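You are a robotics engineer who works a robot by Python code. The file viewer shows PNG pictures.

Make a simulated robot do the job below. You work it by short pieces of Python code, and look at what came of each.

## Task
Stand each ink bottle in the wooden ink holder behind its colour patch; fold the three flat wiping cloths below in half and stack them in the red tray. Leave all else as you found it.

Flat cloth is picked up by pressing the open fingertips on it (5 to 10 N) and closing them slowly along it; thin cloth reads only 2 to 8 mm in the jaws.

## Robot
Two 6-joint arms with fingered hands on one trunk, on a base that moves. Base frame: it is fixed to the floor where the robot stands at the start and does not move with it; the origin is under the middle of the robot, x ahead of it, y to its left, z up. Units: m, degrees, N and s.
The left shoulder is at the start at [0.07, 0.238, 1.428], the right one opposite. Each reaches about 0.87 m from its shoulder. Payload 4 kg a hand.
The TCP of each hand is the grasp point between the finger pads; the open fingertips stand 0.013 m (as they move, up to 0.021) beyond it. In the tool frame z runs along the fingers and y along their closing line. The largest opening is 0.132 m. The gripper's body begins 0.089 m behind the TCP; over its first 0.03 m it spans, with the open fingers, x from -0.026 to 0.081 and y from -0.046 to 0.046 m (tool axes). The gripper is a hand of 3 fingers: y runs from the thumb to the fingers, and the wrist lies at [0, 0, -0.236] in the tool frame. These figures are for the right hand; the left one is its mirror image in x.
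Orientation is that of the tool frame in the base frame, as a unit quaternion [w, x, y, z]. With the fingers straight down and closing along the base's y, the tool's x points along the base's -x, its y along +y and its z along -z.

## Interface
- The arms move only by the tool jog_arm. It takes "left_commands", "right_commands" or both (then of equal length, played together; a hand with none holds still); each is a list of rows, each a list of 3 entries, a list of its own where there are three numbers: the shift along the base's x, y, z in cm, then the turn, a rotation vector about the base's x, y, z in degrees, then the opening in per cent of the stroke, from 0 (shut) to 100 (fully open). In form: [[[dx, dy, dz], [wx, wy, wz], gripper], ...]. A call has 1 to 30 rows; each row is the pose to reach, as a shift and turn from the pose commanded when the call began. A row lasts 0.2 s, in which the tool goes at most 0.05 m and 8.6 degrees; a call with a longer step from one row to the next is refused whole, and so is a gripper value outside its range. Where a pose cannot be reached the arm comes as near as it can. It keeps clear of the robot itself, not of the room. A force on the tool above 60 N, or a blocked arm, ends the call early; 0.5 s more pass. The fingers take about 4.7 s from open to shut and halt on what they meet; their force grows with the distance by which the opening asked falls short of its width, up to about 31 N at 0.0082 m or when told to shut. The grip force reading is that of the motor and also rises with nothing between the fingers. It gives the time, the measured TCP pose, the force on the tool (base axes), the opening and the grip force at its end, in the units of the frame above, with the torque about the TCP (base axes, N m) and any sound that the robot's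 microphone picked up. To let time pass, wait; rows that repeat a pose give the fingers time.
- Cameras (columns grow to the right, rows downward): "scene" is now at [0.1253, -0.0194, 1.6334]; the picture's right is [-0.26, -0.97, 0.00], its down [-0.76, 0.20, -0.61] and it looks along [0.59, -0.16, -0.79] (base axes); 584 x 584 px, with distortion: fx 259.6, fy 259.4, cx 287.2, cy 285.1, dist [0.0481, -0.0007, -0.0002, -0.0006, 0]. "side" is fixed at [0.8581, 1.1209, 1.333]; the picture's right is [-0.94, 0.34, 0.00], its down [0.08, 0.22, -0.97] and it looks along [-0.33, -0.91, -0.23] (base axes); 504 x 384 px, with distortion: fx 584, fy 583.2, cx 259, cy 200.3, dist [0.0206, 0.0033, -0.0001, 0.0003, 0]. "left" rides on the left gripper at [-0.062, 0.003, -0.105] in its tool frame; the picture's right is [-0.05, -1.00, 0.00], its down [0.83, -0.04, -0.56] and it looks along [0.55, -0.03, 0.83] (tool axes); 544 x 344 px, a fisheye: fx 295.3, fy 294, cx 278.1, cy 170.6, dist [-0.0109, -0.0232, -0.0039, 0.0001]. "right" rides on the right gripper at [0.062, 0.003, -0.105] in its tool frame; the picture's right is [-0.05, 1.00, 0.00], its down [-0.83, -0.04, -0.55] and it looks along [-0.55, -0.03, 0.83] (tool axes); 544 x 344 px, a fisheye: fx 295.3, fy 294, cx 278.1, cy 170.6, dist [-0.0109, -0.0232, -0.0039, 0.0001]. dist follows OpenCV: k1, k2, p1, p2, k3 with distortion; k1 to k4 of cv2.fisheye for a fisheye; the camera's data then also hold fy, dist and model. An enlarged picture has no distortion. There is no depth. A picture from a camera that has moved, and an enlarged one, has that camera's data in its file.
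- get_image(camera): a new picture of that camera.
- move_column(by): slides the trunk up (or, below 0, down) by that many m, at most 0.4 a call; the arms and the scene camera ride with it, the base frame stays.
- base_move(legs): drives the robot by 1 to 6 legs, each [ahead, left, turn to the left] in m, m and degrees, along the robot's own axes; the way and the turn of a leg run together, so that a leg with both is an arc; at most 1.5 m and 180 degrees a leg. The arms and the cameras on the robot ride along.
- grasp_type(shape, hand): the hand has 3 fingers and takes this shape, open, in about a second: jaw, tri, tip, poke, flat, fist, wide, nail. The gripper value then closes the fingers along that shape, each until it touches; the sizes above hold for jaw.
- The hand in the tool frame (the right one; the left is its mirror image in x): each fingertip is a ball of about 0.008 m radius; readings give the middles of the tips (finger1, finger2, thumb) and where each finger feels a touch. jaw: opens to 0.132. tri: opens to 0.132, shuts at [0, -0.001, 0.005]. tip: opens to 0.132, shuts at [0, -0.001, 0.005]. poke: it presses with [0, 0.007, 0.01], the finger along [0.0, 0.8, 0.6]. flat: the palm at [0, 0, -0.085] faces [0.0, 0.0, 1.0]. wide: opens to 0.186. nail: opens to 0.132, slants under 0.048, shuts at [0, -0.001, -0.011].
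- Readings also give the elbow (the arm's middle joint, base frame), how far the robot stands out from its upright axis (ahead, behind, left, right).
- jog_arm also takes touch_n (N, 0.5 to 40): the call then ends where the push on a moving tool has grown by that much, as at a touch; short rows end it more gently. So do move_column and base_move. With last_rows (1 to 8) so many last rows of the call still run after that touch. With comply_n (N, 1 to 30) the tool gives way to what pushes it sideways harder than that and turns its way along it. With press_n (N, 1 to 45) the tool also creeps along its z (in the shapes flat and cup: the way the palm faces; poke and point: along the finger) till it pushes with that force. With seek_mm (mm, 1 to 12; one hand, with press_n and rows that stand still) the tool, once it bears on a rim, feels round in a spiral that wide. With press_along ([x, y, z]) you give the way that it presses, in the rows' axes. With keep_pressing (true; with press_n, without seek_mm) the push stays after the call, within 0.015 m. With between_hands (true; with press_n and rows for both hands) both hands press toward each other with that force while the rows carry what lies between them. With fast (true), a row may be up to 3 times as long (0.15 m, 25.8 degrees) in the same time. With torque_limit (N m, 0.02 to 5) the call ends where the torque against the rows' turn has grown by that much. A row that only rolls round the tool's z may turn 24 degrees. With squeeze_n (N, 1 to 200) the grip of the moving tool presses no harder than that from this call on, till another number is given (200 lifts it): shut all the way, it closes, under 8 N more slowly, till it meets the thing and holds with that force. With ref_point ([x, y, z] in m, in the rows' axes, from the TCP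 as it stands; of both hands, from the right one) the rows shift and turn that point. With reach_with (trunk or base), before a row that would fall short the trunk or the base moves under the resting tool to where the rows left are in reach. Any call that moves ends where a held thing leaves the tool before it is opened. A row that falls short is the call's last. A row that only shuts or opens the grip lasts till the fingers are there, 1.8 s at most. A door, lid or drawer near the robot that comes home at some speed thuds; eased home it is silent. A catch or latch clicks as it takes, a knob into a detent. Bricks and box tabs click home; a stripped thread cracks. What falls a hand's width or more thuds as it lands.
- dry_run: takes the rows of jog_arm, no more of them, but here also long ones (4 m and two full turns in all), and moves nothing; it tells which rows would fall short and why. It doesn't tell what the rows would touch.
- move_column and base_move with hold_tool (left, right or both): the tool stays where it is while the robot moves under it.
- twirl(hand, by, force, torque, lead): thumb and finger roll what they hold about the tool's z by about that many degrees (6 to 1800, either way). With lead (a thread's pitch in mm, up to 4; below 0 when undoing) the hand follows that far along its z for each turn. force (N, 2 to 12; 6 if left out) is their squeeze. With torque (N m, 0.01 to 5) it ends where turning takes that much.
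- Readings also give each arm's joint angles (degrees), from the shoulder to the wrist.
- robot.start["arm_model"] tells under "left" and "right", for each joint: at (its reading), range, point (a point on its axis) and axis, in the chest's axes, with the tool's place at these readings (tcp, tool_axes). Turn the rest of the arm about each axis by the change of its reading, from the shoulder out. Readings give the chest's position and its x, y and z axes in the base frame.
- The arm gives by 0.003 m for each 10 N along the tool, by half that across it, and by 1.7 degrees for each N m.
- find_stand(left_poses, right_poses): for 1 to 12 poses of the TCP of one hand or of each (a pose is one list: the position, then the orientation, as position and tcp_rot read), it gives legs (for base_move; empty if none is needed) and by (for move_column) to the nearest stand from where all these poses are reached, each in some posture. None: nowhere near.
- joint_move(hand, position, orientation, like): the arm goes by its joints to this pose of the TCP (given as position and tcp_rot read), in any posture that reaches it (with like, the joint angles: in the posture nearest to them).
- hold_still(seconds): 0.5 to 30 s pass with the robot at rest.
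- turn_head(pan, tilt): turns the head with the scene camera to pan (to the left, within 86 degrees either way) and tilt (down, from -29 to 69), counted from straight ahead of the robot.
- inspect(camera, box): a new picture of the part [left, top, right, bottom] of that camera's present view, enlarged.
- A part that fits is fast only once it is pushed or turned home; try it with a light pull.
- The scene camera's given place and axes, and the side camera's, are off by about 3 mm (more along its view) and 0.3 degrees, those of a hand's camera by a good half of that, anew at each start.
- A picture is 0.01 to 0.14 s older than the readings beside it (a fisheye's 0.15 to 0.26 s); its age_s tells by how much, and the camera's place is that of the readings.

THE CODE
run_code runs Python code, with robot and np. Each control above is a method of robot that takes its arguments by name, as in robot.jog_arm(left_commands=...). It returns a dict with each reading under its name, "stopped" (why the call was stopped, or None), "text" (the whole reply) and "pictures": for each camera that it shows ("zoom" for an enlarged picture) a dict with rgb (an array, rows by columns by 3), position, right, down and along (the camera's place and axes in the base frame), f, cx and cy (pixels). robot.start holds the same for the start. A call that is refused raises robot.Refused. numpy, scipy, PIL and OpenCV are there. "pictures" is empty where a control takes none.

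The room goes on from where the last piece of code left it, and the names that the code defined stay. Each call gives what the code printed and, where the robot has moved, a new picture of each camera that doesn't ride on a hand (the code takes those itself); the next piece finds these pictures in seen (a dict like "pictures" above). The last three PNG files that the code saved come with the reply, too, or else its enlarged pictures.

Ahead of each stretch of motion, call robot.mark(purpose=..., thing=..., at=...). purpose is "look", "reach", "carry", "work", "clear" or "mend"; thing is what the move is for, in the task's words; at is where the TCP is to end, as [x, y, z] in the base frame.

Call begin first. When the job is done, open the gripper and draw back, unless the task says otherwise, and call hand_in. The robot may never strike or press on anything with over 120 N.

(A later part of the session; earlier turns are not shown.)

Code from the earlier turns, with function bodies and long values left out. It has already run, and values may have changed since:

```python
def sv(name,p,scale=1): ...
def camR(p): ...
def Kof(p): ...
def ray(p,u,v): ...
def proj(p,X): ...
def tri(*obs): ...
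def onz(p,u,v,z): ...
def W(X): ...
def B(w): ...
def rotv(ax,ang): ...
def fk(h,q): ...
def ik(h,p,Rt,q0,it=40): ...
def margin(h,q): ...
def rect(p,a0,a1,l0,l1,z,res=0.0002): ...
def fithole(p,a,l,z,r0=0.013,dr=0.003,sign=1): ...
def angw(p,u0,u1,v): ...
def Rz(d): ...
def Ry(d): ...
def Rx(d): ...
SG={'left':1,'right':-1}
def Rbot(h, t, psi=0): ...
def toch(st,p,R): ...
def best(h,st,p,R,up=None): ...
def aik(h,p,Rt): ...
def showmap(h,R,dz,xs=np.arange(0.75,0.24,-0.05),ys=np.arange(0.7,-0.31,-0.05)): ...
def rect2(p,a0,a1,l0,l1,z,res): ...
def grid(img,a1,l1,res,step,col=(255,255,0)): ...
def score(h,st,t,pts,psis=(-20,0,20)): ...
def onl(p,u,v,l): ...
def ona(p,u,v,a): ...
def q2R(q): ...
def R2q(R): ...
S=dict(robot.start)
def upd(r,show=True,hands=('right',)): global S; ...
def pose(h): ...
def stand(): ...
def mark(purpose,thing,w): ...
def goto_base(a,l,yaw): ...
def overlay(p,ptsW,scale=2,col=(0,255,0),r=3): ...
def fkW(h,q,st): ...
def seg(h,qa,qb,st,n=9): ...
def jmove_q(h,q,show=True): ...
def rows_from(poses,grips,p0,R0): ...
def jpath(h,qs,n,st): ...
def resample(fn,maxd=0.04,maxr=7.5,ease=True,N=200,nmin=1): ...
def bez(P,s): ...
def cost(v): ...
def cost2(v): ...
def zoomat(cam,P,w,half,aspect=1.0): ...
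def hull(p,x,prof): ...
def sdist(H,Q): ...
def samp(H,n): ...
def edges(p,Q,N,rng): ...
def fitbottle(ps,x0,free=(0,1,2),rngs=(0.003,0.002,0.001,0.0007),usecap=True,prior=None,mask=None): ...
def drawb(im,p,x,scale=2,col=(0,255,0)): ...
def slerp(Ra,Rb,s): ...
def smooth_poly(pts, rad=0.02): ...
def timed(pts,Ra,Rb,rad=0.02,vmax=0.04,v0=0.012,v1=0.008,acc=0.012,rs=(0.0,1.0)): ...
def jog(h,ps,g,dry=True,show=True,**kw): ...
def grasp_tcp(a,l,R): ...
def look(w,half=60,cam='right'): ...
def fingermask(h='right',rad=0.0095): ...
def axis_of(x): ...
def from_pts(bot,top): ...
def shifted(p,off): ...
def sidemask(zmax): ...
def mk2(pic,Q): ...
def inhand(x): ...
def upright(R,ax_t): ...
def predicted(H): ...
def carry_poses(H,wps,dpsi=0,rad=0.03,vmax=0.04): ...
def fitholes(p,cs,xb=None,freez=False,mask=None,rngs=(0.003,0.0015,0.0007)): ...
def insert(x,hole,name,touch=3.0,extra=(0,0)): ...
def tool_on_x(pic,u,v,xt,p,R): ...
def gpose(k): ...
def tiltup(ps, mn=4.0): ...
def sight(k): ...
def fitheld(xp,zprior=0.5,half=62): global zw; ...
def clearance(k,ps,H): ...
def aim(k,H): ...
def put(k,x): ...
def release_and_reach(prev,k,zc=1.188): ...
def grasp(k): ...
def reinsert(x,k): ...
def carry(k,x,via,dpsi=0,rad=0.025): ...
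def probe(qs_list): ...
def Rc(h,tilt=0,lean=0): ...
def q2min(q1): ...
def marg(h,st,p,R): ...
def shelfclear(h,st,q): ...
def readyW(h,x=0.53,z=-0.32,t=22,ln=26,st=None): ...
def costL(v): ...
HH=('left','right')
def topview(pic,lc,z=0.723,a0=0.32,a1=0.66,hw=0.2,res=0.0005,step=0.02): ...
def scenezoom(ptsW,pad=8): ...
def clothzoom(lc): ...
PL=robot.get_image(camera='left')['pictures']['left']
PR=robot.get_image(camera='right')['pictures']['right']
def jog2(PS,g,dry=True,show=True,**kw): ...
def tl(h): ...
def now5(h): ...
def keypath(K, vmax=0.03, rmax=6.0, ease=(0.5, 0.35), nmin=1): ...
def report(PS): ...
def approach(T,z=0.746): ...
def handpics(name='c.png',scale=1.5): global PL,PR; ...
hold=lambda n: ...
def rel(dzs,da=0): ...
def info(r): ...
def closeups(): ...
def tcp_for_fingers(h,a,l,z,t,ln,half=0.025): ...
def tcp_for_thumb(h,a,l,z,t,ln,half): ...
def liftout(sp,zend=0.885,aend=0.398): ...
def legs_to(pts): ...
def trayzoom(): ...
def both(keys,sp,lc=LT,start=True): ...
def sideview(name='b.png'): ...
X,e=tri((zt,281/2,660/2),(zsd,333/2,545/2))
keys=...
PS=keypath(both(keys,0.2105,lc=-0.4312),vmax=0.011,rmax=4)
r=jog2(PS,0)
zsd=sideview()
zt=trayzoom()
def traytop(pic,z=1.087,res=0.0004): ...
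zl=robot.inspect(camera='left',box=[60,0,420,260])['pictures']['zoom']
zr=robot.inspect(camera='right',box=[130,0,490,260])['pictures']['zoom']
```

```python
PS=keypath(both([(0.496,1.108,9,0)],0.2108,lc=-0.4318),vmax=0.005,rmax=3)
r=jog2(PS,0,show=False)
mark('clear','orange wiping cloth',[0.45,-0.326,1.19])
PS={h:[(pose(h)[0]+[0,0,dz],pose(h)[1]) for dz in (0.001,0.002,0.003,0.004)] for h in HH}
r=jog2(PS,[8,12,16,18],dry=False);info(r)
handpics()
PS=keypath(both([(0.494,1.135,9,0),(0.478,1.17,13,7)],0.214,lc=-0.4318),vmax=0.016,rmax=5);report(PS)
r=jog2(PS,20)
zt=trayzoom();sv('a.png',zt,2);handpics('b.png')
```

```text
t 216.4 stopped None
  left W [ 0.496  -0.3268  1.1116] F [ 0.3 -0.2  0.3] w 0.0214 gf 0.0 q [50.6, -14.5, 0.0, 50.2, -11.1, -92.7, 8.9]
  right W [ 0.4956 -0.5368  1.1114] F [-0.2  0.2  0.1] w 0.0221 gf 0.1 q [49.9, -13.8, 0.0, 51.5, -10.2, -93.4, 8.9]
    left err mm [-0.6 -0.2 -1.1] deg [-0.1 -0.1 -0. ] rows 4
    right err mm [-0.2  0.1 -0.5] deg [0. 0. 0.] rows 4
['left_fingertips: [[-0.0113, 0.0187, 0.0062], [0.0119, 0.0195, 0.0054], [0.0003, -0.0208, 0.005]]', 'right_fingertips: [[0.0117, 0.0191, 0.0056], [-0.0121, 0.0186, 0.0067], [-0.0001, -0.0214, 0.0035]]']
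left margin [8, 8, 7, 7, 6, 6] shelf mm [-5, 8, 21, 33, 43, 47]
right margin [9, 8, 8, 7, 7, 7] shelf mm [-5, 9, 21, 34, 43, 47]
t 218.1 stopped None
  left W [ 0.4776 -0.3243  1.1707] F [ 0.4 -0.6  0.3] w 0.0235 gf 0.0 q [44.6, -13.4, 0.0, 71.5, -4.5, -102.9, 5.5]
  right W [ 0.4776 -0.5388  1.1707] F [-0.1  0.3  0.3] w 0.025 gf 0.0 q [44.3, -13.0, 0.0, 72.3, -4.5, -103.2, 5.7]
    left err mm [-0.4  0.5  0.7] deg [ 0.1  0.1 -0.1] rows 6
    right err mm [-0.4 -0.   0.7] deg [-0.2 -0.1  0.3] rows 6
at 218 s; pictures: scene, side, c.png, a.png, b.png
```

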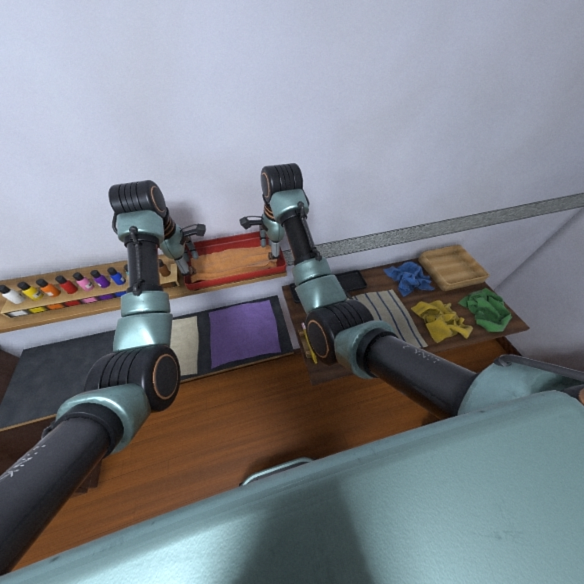

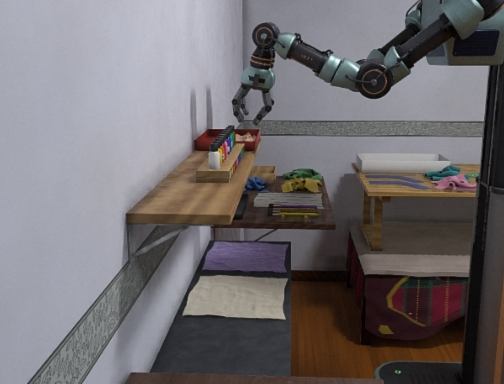

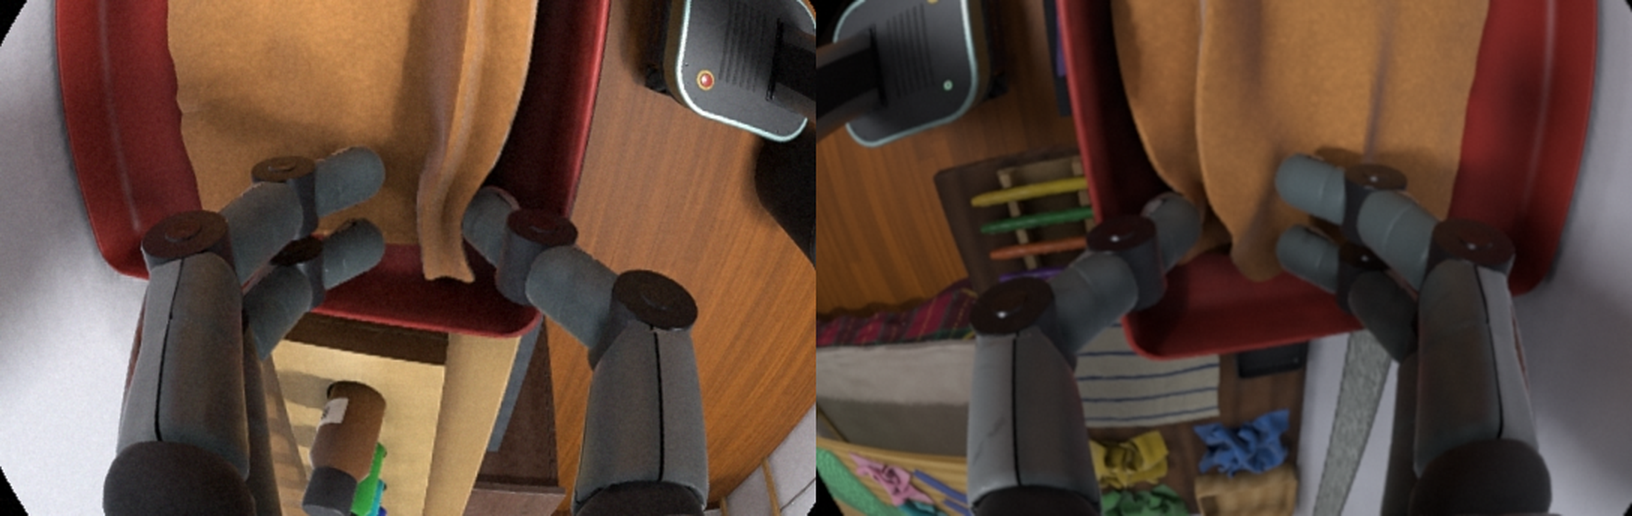

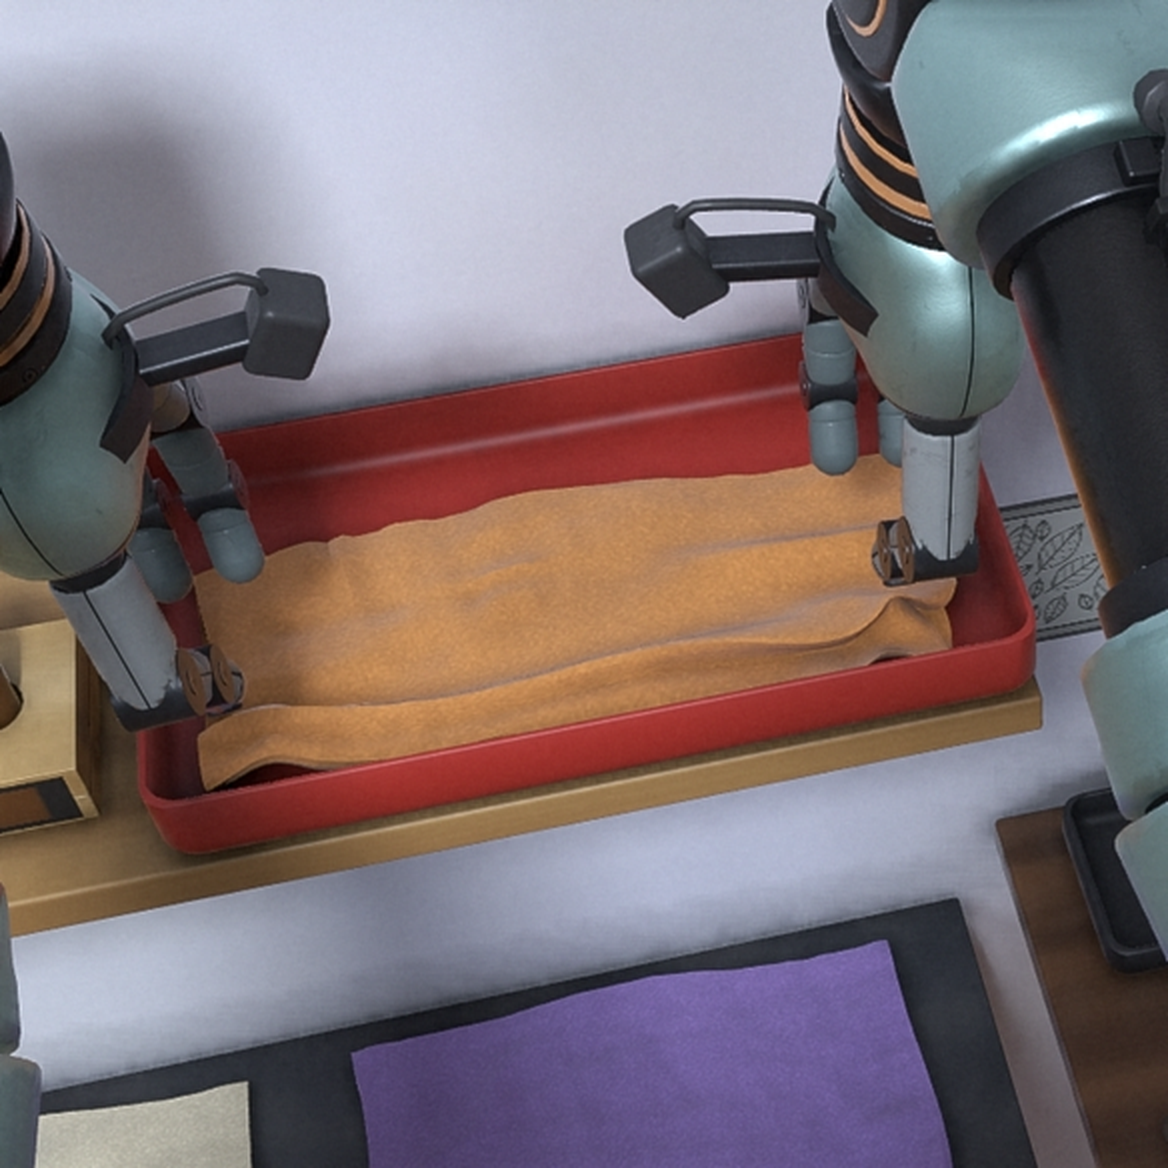

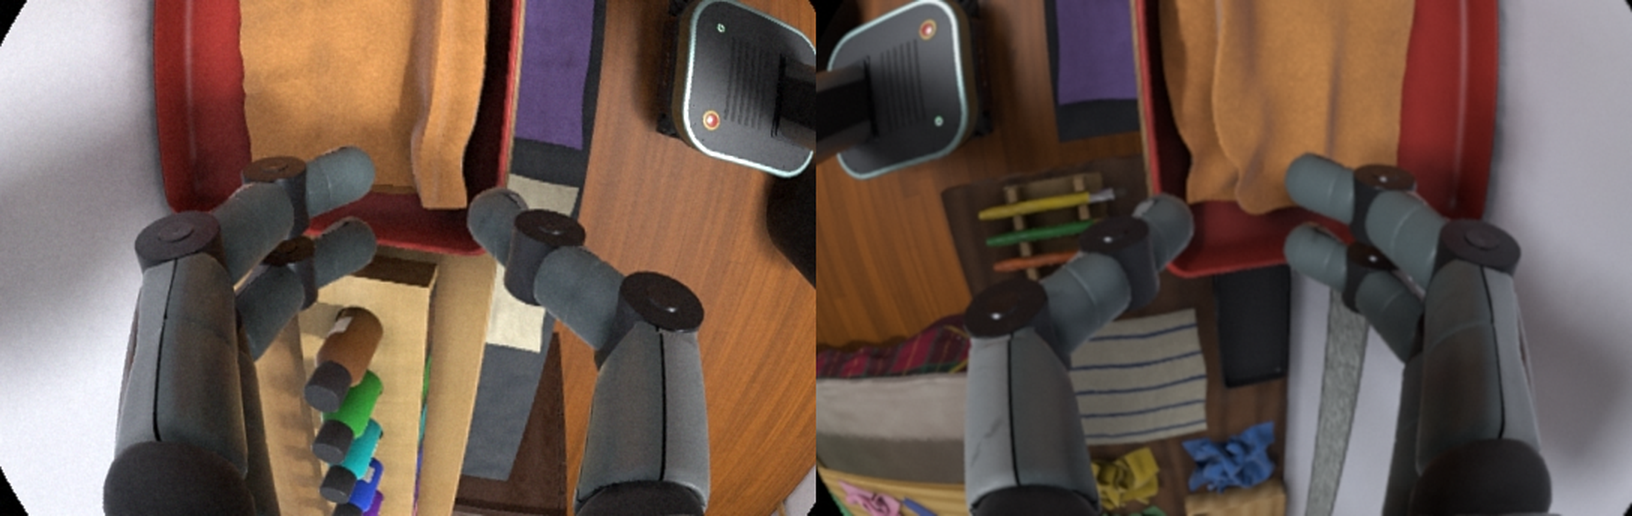

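```python
def combo(z=1.087):
    a=rect2(PL,0.43,0.66,-0.605,-0.265,z,0.0004);b=rect2(PR,0.43,0.66,-0.605,-0.265,z,0.0004);w=a.shape[1]//2
    return grid(np.hstack([a[:,:w],b[:,w:]]),0.66,-0.265,0.0004,0.02)
sv('a.png',np.vstack([traytop(zt),combo()]))
zl=robot.inspect(camera='left',box=[130,0,360,170])['pictures']['zoom'];zr=robot.inspect(camera='right',box=[200,0,430,170])['pictures']['zoom']
sv('b.png',np.hstack([zl['rgb'],zr['rgb']]),1.5)
sv('c.png',robot.inspect(camera='side',box=[190,115,270,165])['pictures']['zoom'],2)
```

```text
at 218 s; pictures: a.png, b.png, c.png
```

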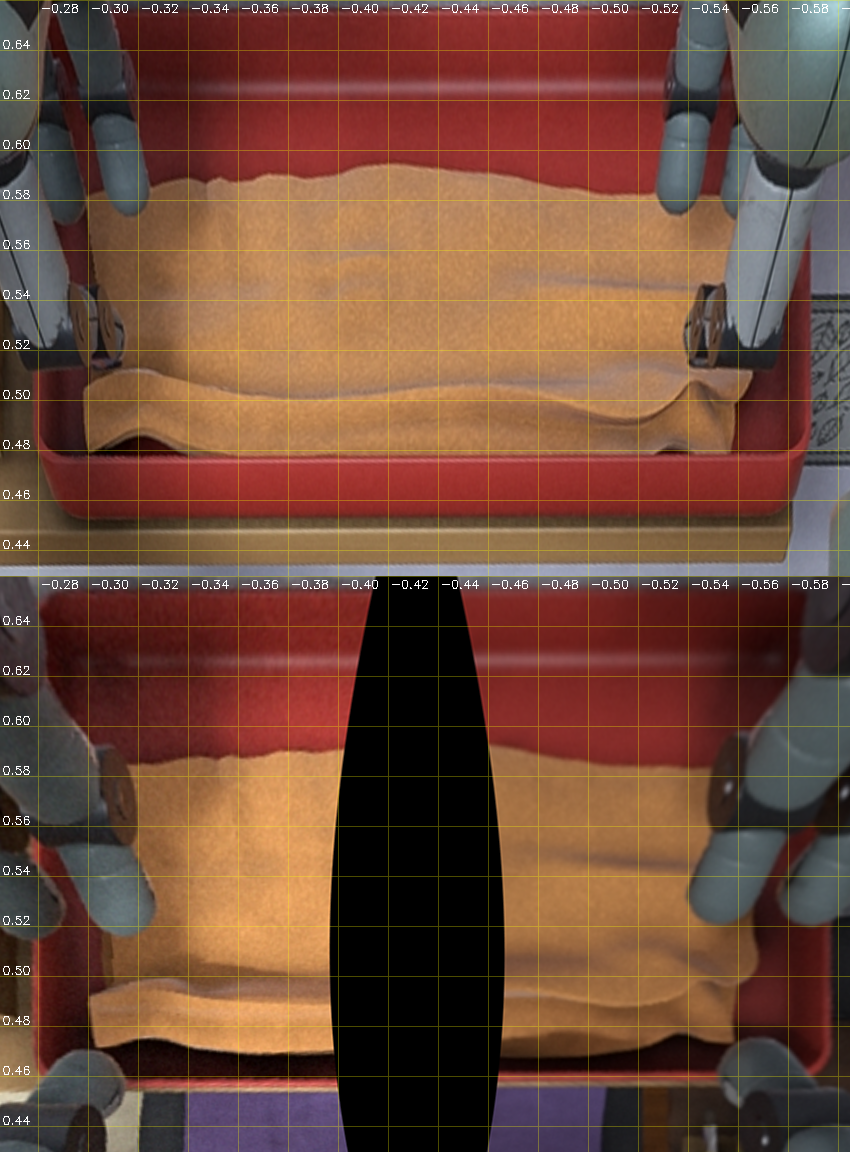

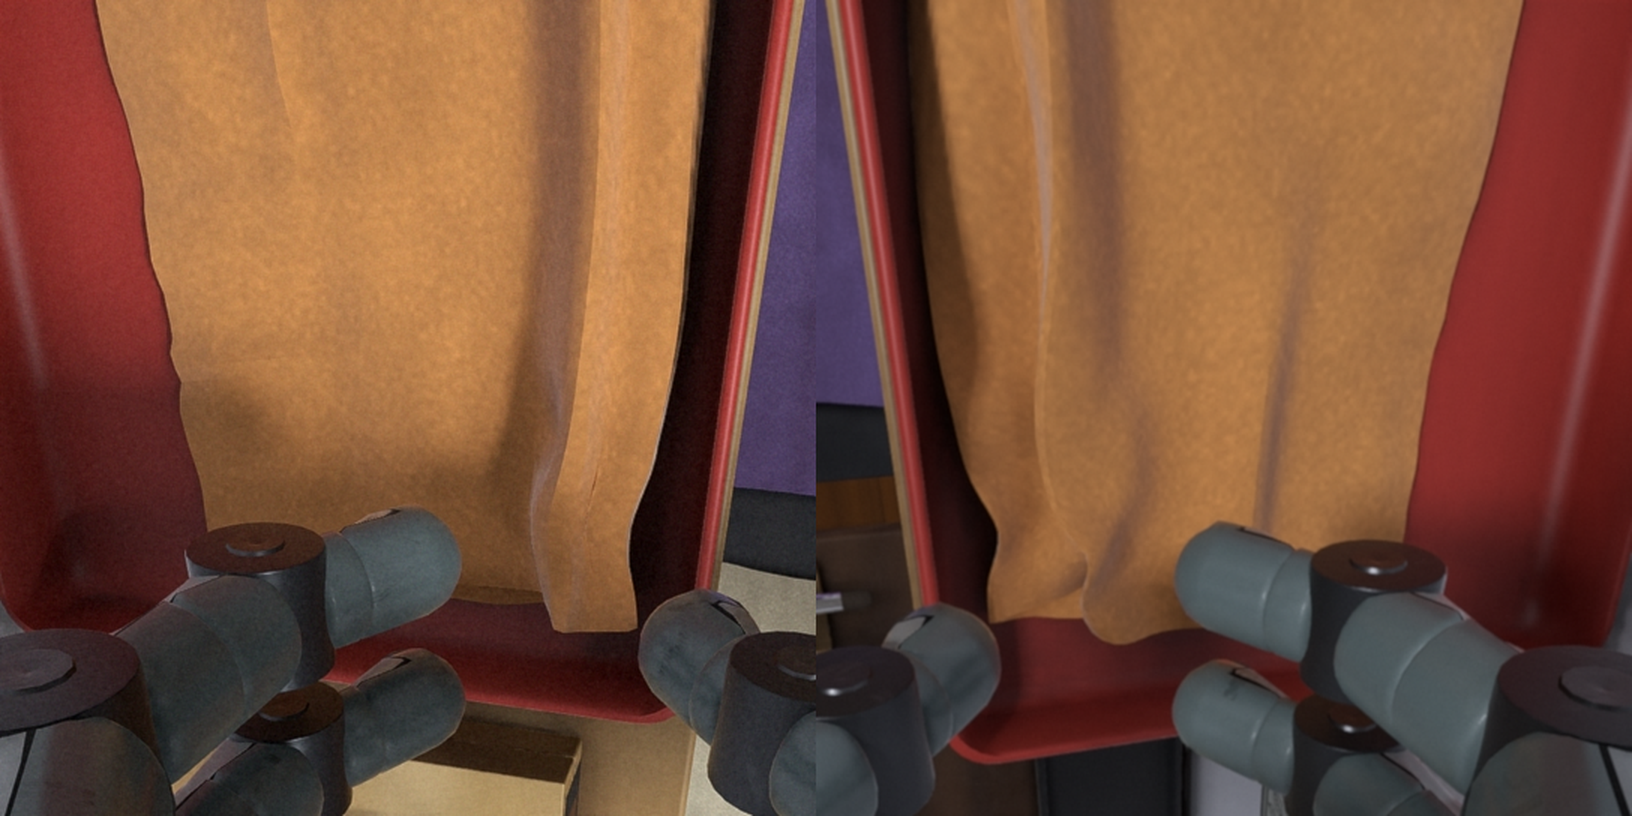

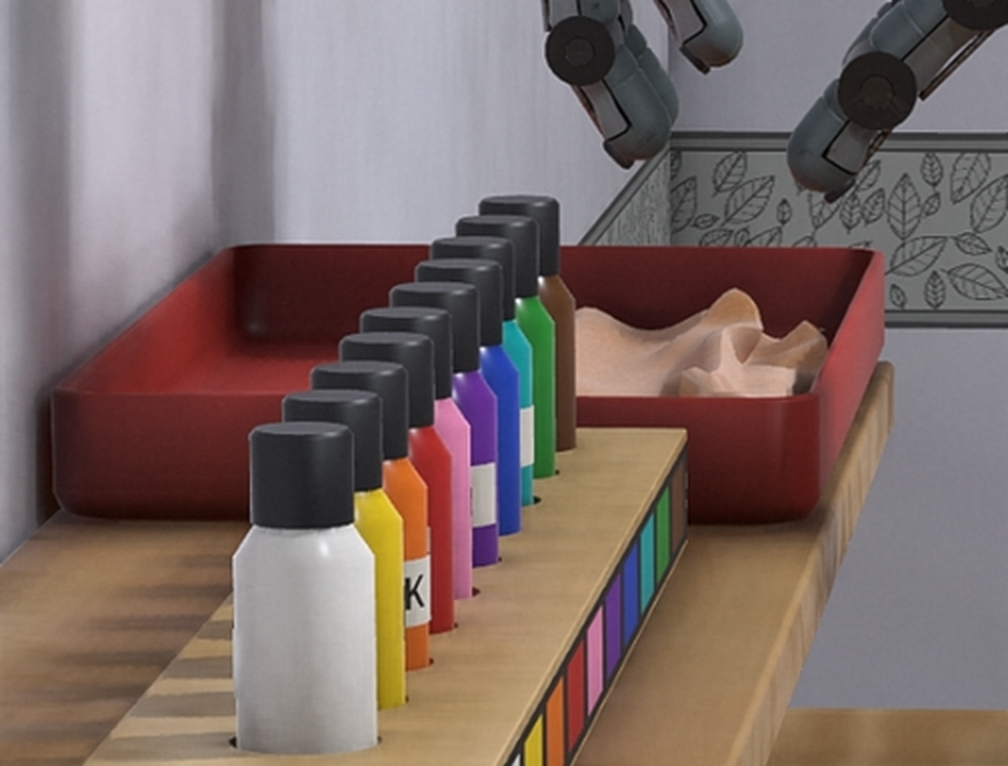

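```python
def patkeys(af,hs,ztip,ln=13,half=0.037,t=0):
    return [af-half,hs,ztip+0.016,t,ln]
def pat(name,af=0.490,hs=0.075,ztop=1.122,lc=-0.432):
    a=af-0.037
    K={h:[now5(h),[a+0.012,lc+SG[h]*(hs+0.010),ztop+0.036,7,12],[a+0.003,lc+SG[h]*hs,ztop+0.014,2,14]] for h in HH}
    PS=keypath(K,vmax=0.012,rmax=4,nmin=6);report(PS);n=len(PS['left'])
    mark('work',name+' wiping cloth',[a,lc+hs,1.105])
    jog2(PS,np.interp(np.arange(n),[-1,n-2],[20,44]))
    PS={h:[(pose(h)[0]+[-0.0007*i,0,-dz],pose(h)[1]) for i,dz in enumerate(np.linspace(0,ztop-1.086,9)[1:])] for h in HH}
    r=jog2(PS,44,touch_n=3.0);info(r)
pat('orange')
handpics();sv('b.png',robot.inspect(camera='side',box=[190,105,280,165])['pictures']['zoom'],2);sv('a.png',trayzoom(),2)
```

```text
left margin [7, 8, 8, 9, 10, 10] shelf mm [46, 41, 34, 26, 17, 13]
right margin [7, 8, 9, 10, 10, 11] shelf mm [46, 41, 35, 26, 17, 13]
t 219.6 stopped None
  left W [ 0.4565 -0.3572  1.1357] F [ 0.8 -0.5  0.4] w 0.0576 gf 0.0 q [47.2, -12.4, 0.0, 60.5, 5.4, -103.9, 9.8]
  right W [ 0.457  -0.5074  1.136 ] F [ 0.  -0.1  0. ] w 0.0559 gf 0.1 q [46.7, -12.0, 0.0, 61.7, 5.3, -104.2, 10.3]
    left err mm [ 0.5 -0.2 -0.3] deg [-0.1 -0.1 -0. ] rows 6
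    right err mm [ 1.  -0.4  0. ] deg [-0.1 -0.3 -0.3] rows 6
t 222.0 stopped stopped in row 8 (right hand): the force on the tool changed by as much as was asked; the commanded pose now lies on the row's line, as far along as the tool got
  left W [ 0.4518 -0.3575  1.1014] F [ 0.2 -0.6  0.8] w 0.0578 gf 0.1 q [44.6, -12.3, 0.0, 58.8, 5.0, -99.7, 8.8]
  right W [ 0.4524 -0.5079  1.1025] F [-0.1  0.6  1.1] w 0.0564 gf 0.0 q [44.0, -11.8, 0.0, 60.3, 5.0, -100.1, 9.3]
    left err mm [ 0.2 -0.2  1.7] deg [-0.1 -0.1  0.1] rows 8
    right err mm [ 0.3 -0.5  2.5] deg [ 0.  -0.2 -0. ] rows 8
['left_fingertips: [[-0.0111, 0.0371, 0.0054], [0.012, 0.0369, 0.005], [0.0003, -0.0376, 0.0035]]', 'right_fingertips: [[0.0127, 0.0358, 0.0061], [-0.0113, 0.0361, 0.0045], [0.0002, -0.0382, 0.0039]]']
at 222 s; pictures: scene, side, c.png, b.png, a.png
```

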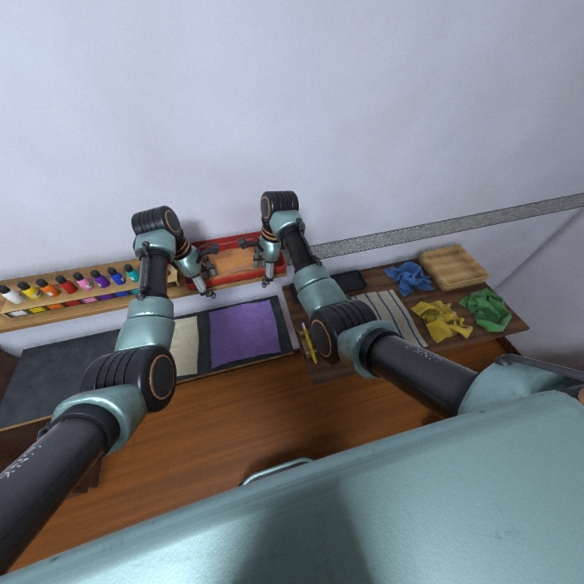

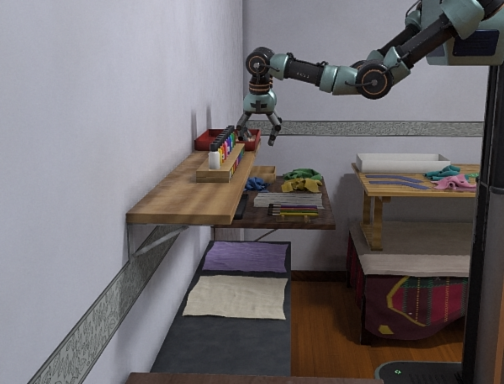

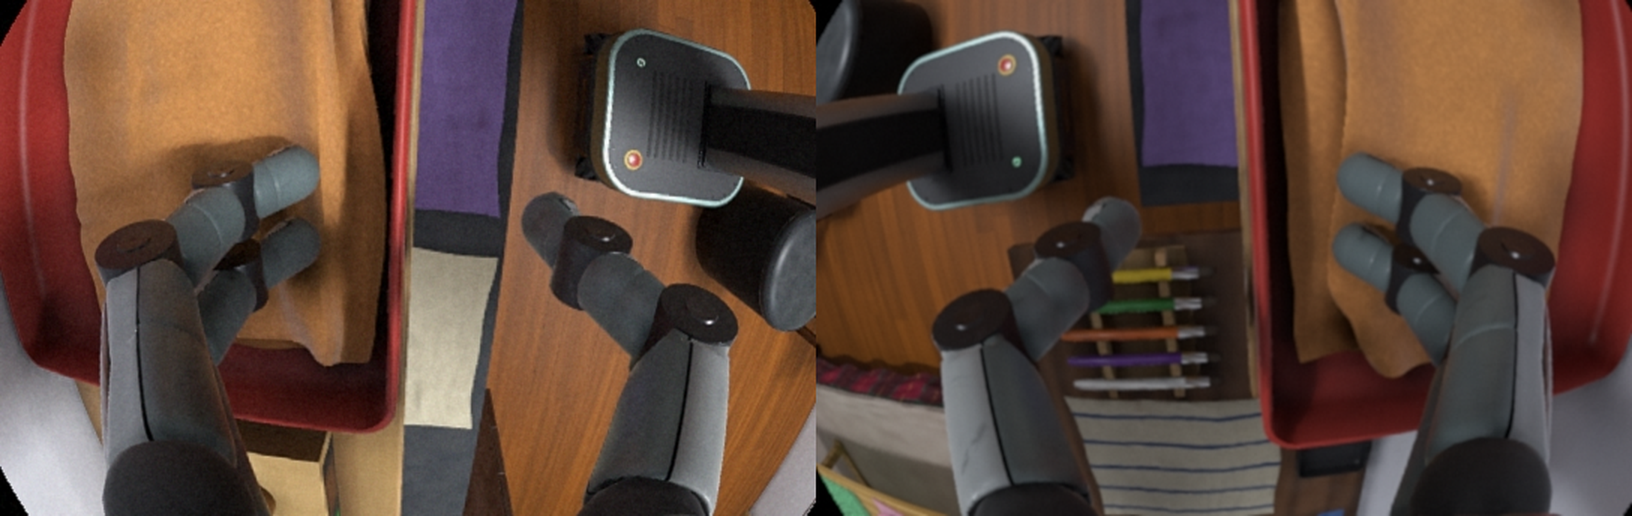

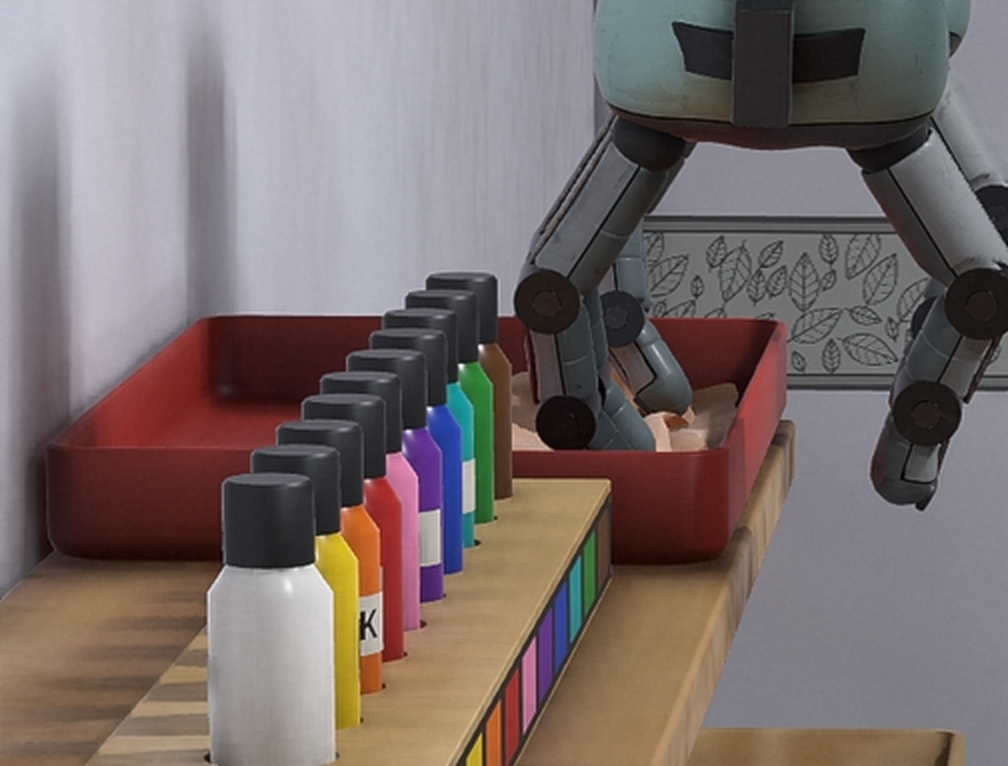

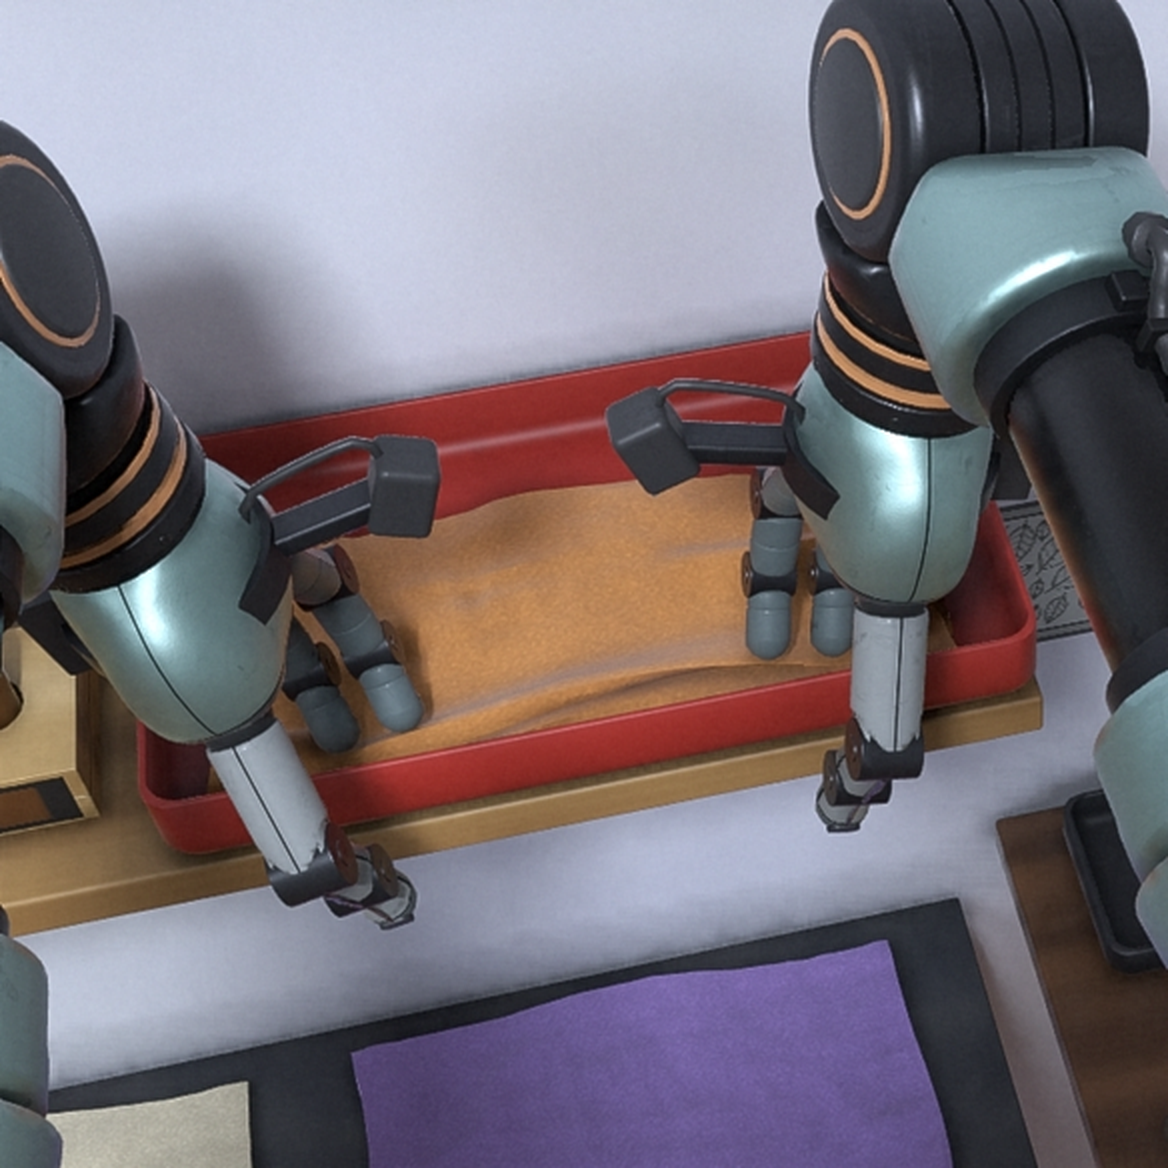

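```python
import inspect as _i
print(now5('left'),now5('right'),stand())
```

```text
[np.float64(0.45179709908774085), np.float64(-0.35748731621681645), np.float64(1.1014), np.float64(2.2359424996390405), np.float64(14.1464861574538)] [np.float64(0.4524181241382711), np.float64(-0.5079018910687456), np.float64(1.1025), np.float64(2.5199249058421374), np.float64(13.920451064868164)] (np.float64(-0.1779245975541952), np.float64(-0.4328284389745869), np.float64(0.32504254946426603), np.float64(1.4874))
at 222 s; pictures: none, as the robot has not moved
```

```python
K={}
for h in HH:
    n=now5(h);p,R=readyW(h)
    K[h]=[n,[n[0]+0.001,n[1],1.128,3,14],[n[0]-0.008,n[1]+SG[h]*0.008,1.150,7,17],[0.405,n[1]+SG[h]*0.025,1.166,15,22],[p[0],p[1],p[2],22,26]]
PS=keypath(K,vmax=0.02,rmax=5);report(PS)
mark('clear','orange wiping cloth',readyW('left')[0])
r=jog2(PS,40);info(r)
z=trayzoom();sv('t.png',z);
```

```text
left margin [9, 8, 7, 6, 5, 5, 6, 7, 7] shelf mm [-11, 8, 27, 40, 56, 69, 84, 97, 103]
right margin [9, 9, 9, 8, 7, 6, 7, 7, 7] shelf mm [-11, 8, 27, 40, 56, 69, 84, 97, 103]
t 224.9 stopped None
  left W [ 0.3503 -0.3181  1.168 ] F [ 0.5 -0.6  0.5] w 0.053 gf 0.0 q [16.4, -5.3, 0.0, 112.8, 22.1, -106.3, 5.5]
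  right W [ 0.3514 -0.5414  1.1678] F [ 0.1  0.  -0.1] w 0.0528 gf 0.1 q [16.4, -6.0, 0.0, 112.9, 20.7, -106.6, 5.5]
    left err mm [-1.1 -0.3  0.6] deg [-0.3  0.  -0.2] rows 9
    right err mm [-1.3  0.4  0.4] deg [-0.3  0.2  0.3] rows 9
['left_fingertips: [[-0.0119, 0.0348, 0.0047], [0.0122, 0.0344, 0.0062], [-0.0004, -0.0359, 0.0038]]', 'right_fingertips: [[0.0118, 0.0344, 0.005], [-0.0119, 0.0353, 0.005], [-0.0008, -0.0351, 0.0037]]']
at 225 s; pictures: scene, side, t.png
```

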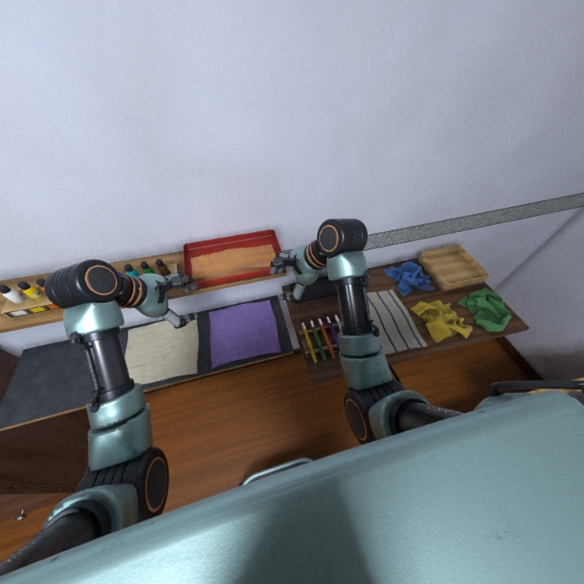

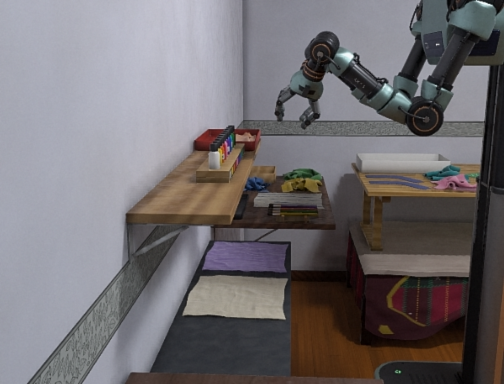

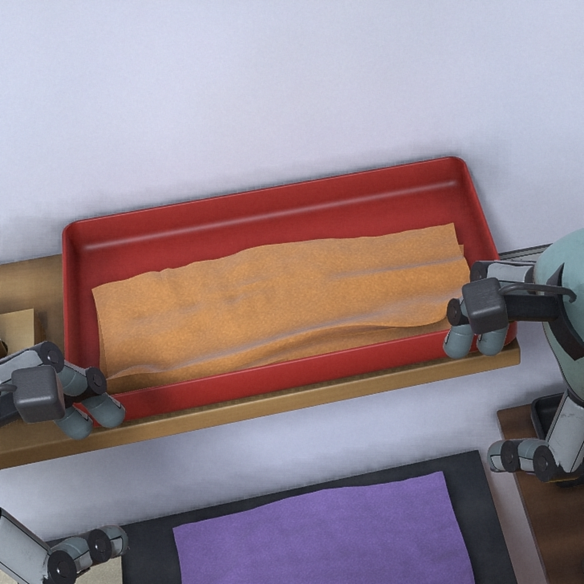

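```python
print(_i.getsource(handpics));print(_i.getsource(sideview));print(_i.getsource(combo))
handpics('h.png')
z=trayzoom();traytop(z).save('tt.png') if hasattr(traytop(z),'save') else print(type(traytop(z)))
r=robot.inspect(camera='side',box=[185,105,275,175]);sv('s.png',r['pictures']['zoom'])
print({k:v for k,v in S.items() if 'stand' in k or 'out' in k})
```

```text
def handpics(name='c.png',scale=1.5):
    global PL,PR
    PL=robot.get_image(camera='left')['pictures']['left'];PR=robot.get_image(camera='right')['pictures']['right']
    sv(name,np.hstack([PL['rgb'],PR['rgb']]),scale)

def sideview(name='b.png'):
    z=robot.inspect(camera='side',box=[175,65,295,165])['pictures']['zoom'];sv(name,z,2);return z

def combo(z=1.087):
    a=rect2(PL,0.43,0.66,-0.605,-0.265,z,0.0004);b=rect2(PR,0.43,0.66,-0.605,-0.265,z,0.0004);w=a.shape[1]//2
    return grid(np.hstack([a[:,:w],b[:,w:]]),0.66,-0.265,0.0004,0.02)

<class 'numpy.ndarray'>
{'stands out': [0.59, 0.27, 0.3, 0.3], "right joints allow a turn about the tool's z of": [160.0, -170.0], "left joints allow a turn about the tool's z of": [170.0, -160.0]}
at 225 s; pictures: h.png, s.png
```

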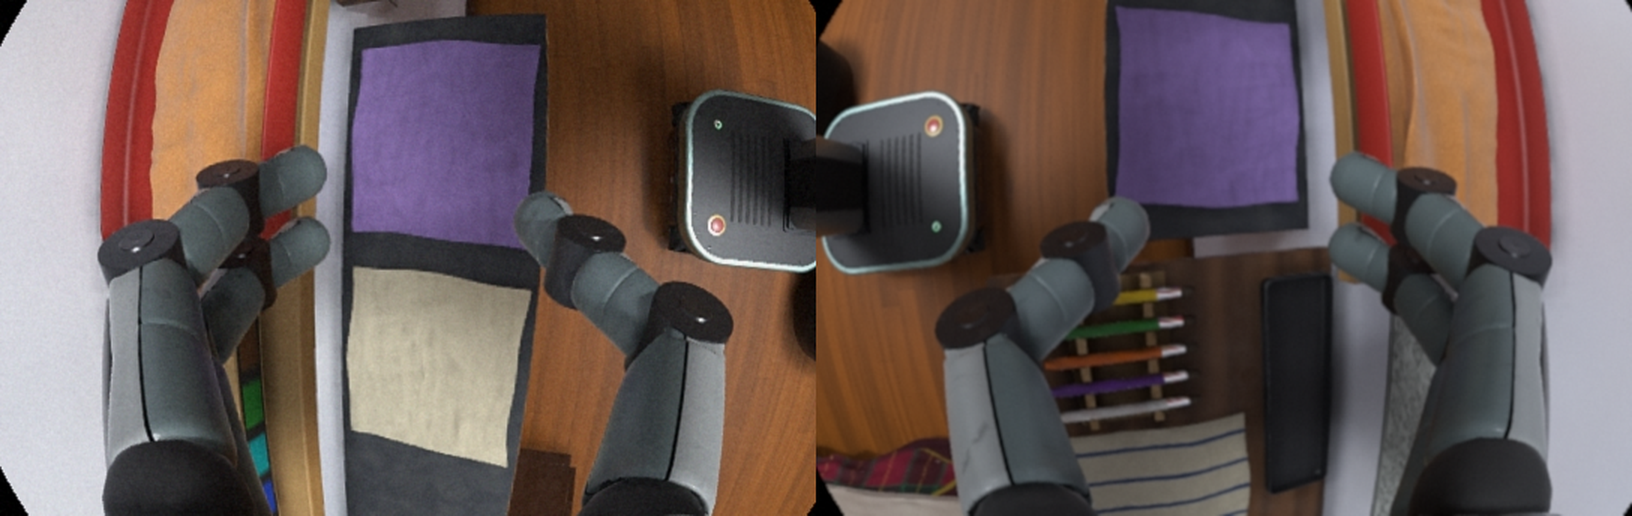

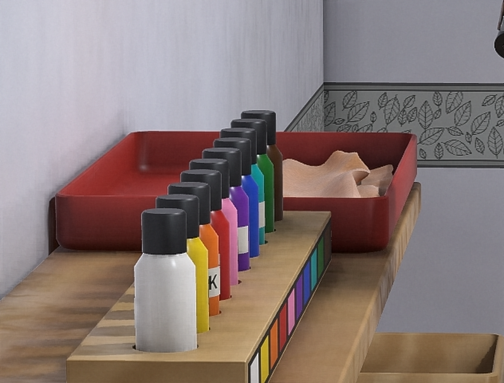

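```python
z=trayzoom();im=traytop(z);sv('tt.png',im,1.3)
z2=scenezoom([[a,l,1.09] for a in (0.46,0.60) for l in (-0.29,-0.44)]);z3=scenezoom([[a,l,1.09] for a in (0.46,0.60) for l in (-0.43,-0.585)])
sv('tz.png',np.hstack([z2['rgb'],z3['rgb']]),1.4)
r=robot.inspect(camera='side',box=[225,122,265,152]);sv('s.png',r['pictures']['zoom'],1.5)
```

```text
at 225 s; pictures: tt.png, tz.png, s.png
```

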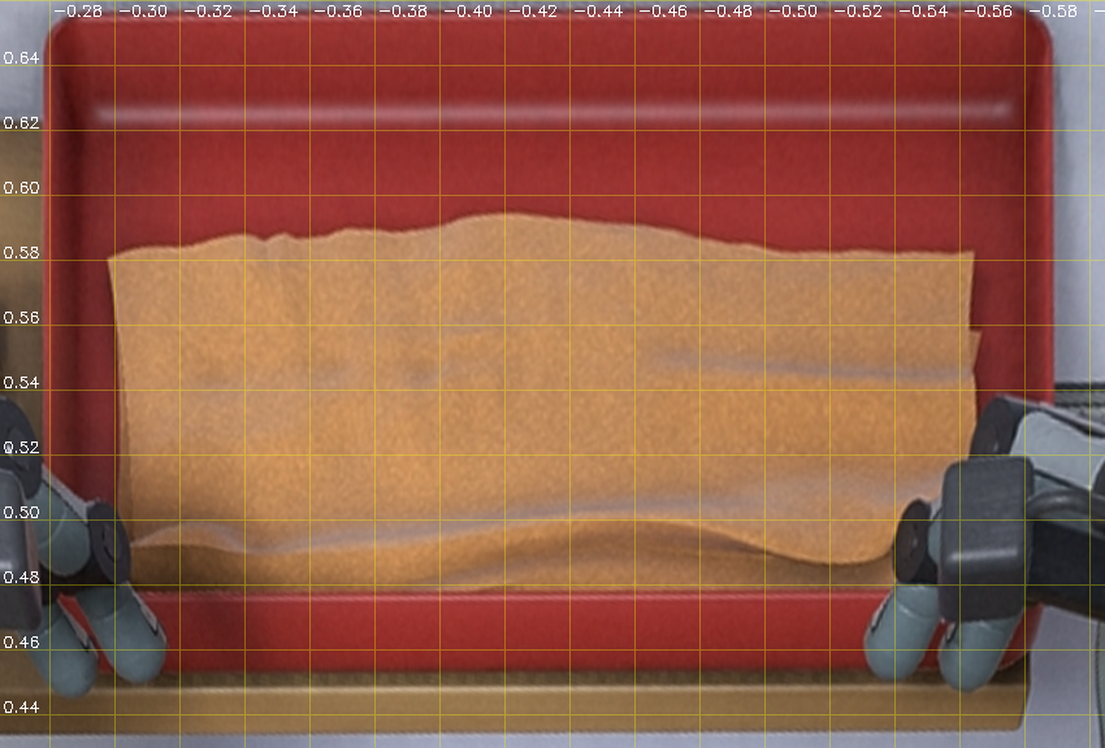

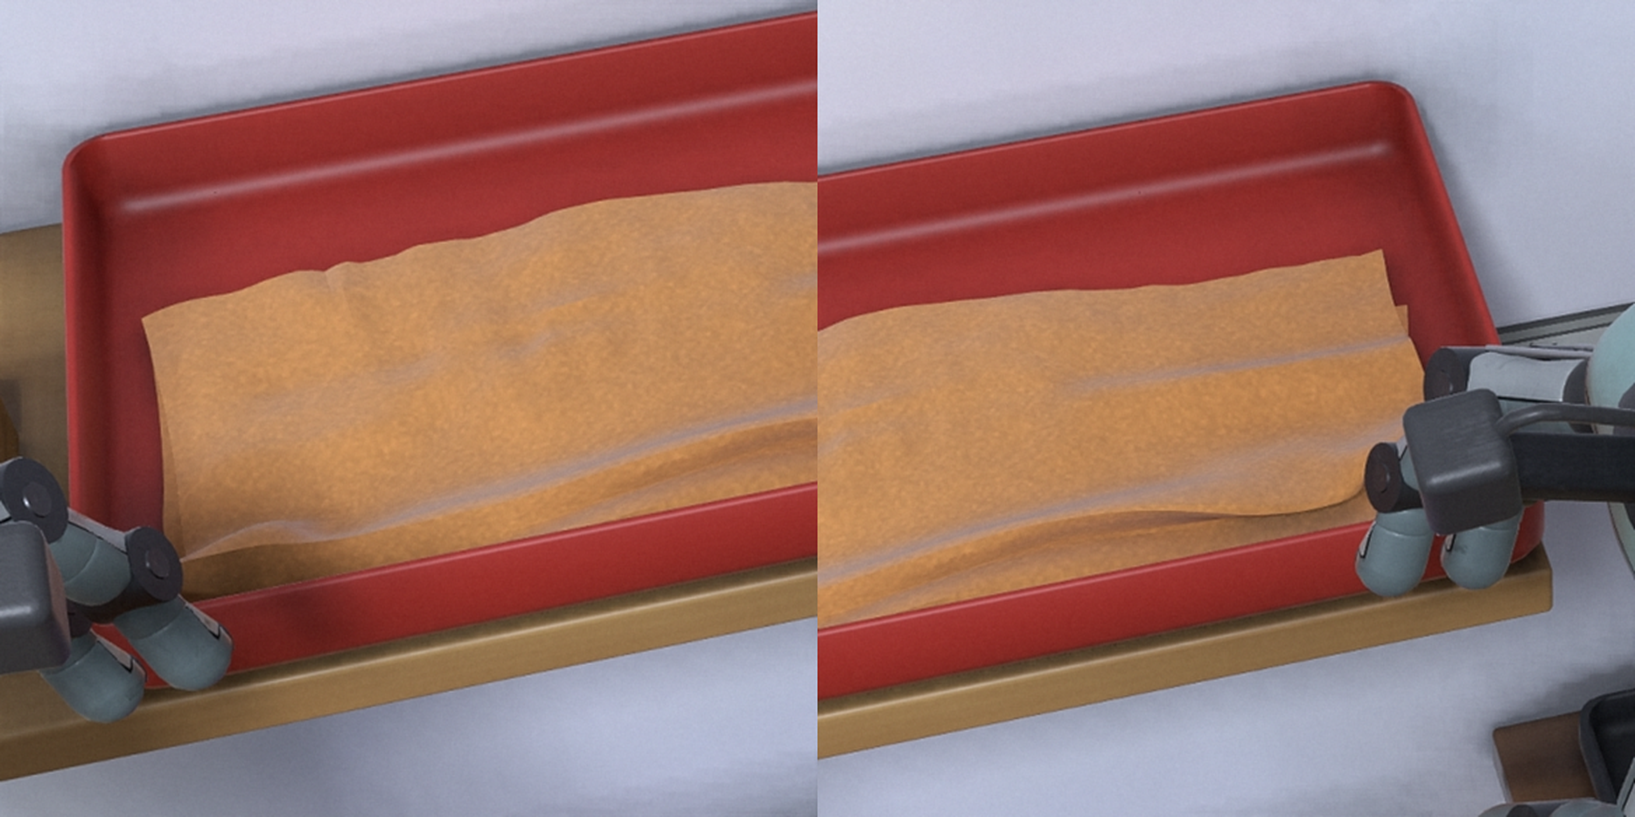

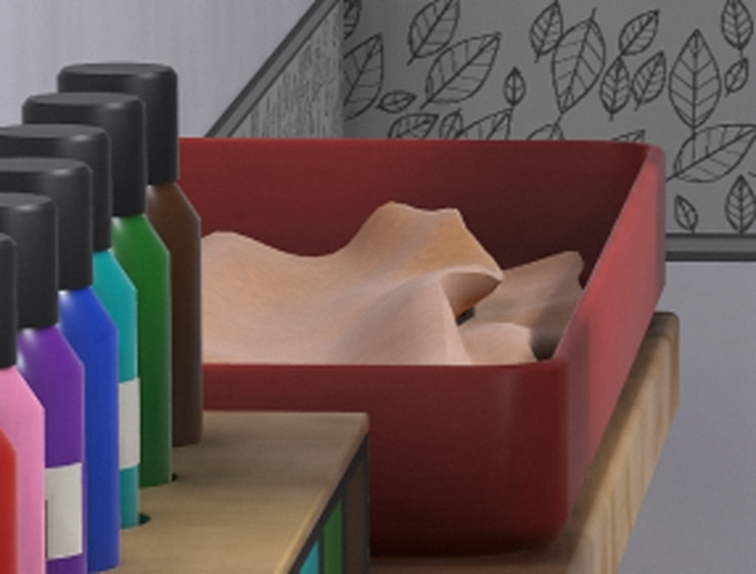

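```python
z2=scenezoom([[a,l,1.09] for a in (0.50,0.595) for l in (-0.285,-0.33)]);z3=scenezoom([[a,l,1.09] for a in (0.50,0.595) for l in (-0.53,-0.58)])
sv('tz.png',np.hstack([z2['rgb'],z3['rgb']]),1.4)
zl=robot.inspect(camera='left',box=[70,0,230,110])['pictures']['zoom']
zr=robot.inspect(camera='right',box=[340,0,500,110])['pictures']['zoom']
sv('hz.png',np.hstack([zl['rgb'],zr['rgb']]),1.4)
zl=robot.inspect(camera='left',box=[70,90,230,200])['pictures']['zoom']
zr=robot.inspect(camera='right',box=[340,90,500,200])['pictures']['zoom']
sv('hz2.png',np.hstack([zl['rgb'],zr['rgb']]),1.4)
```

```text
at 225 s; pictures: tz.png, hz.png, hz2.png
```

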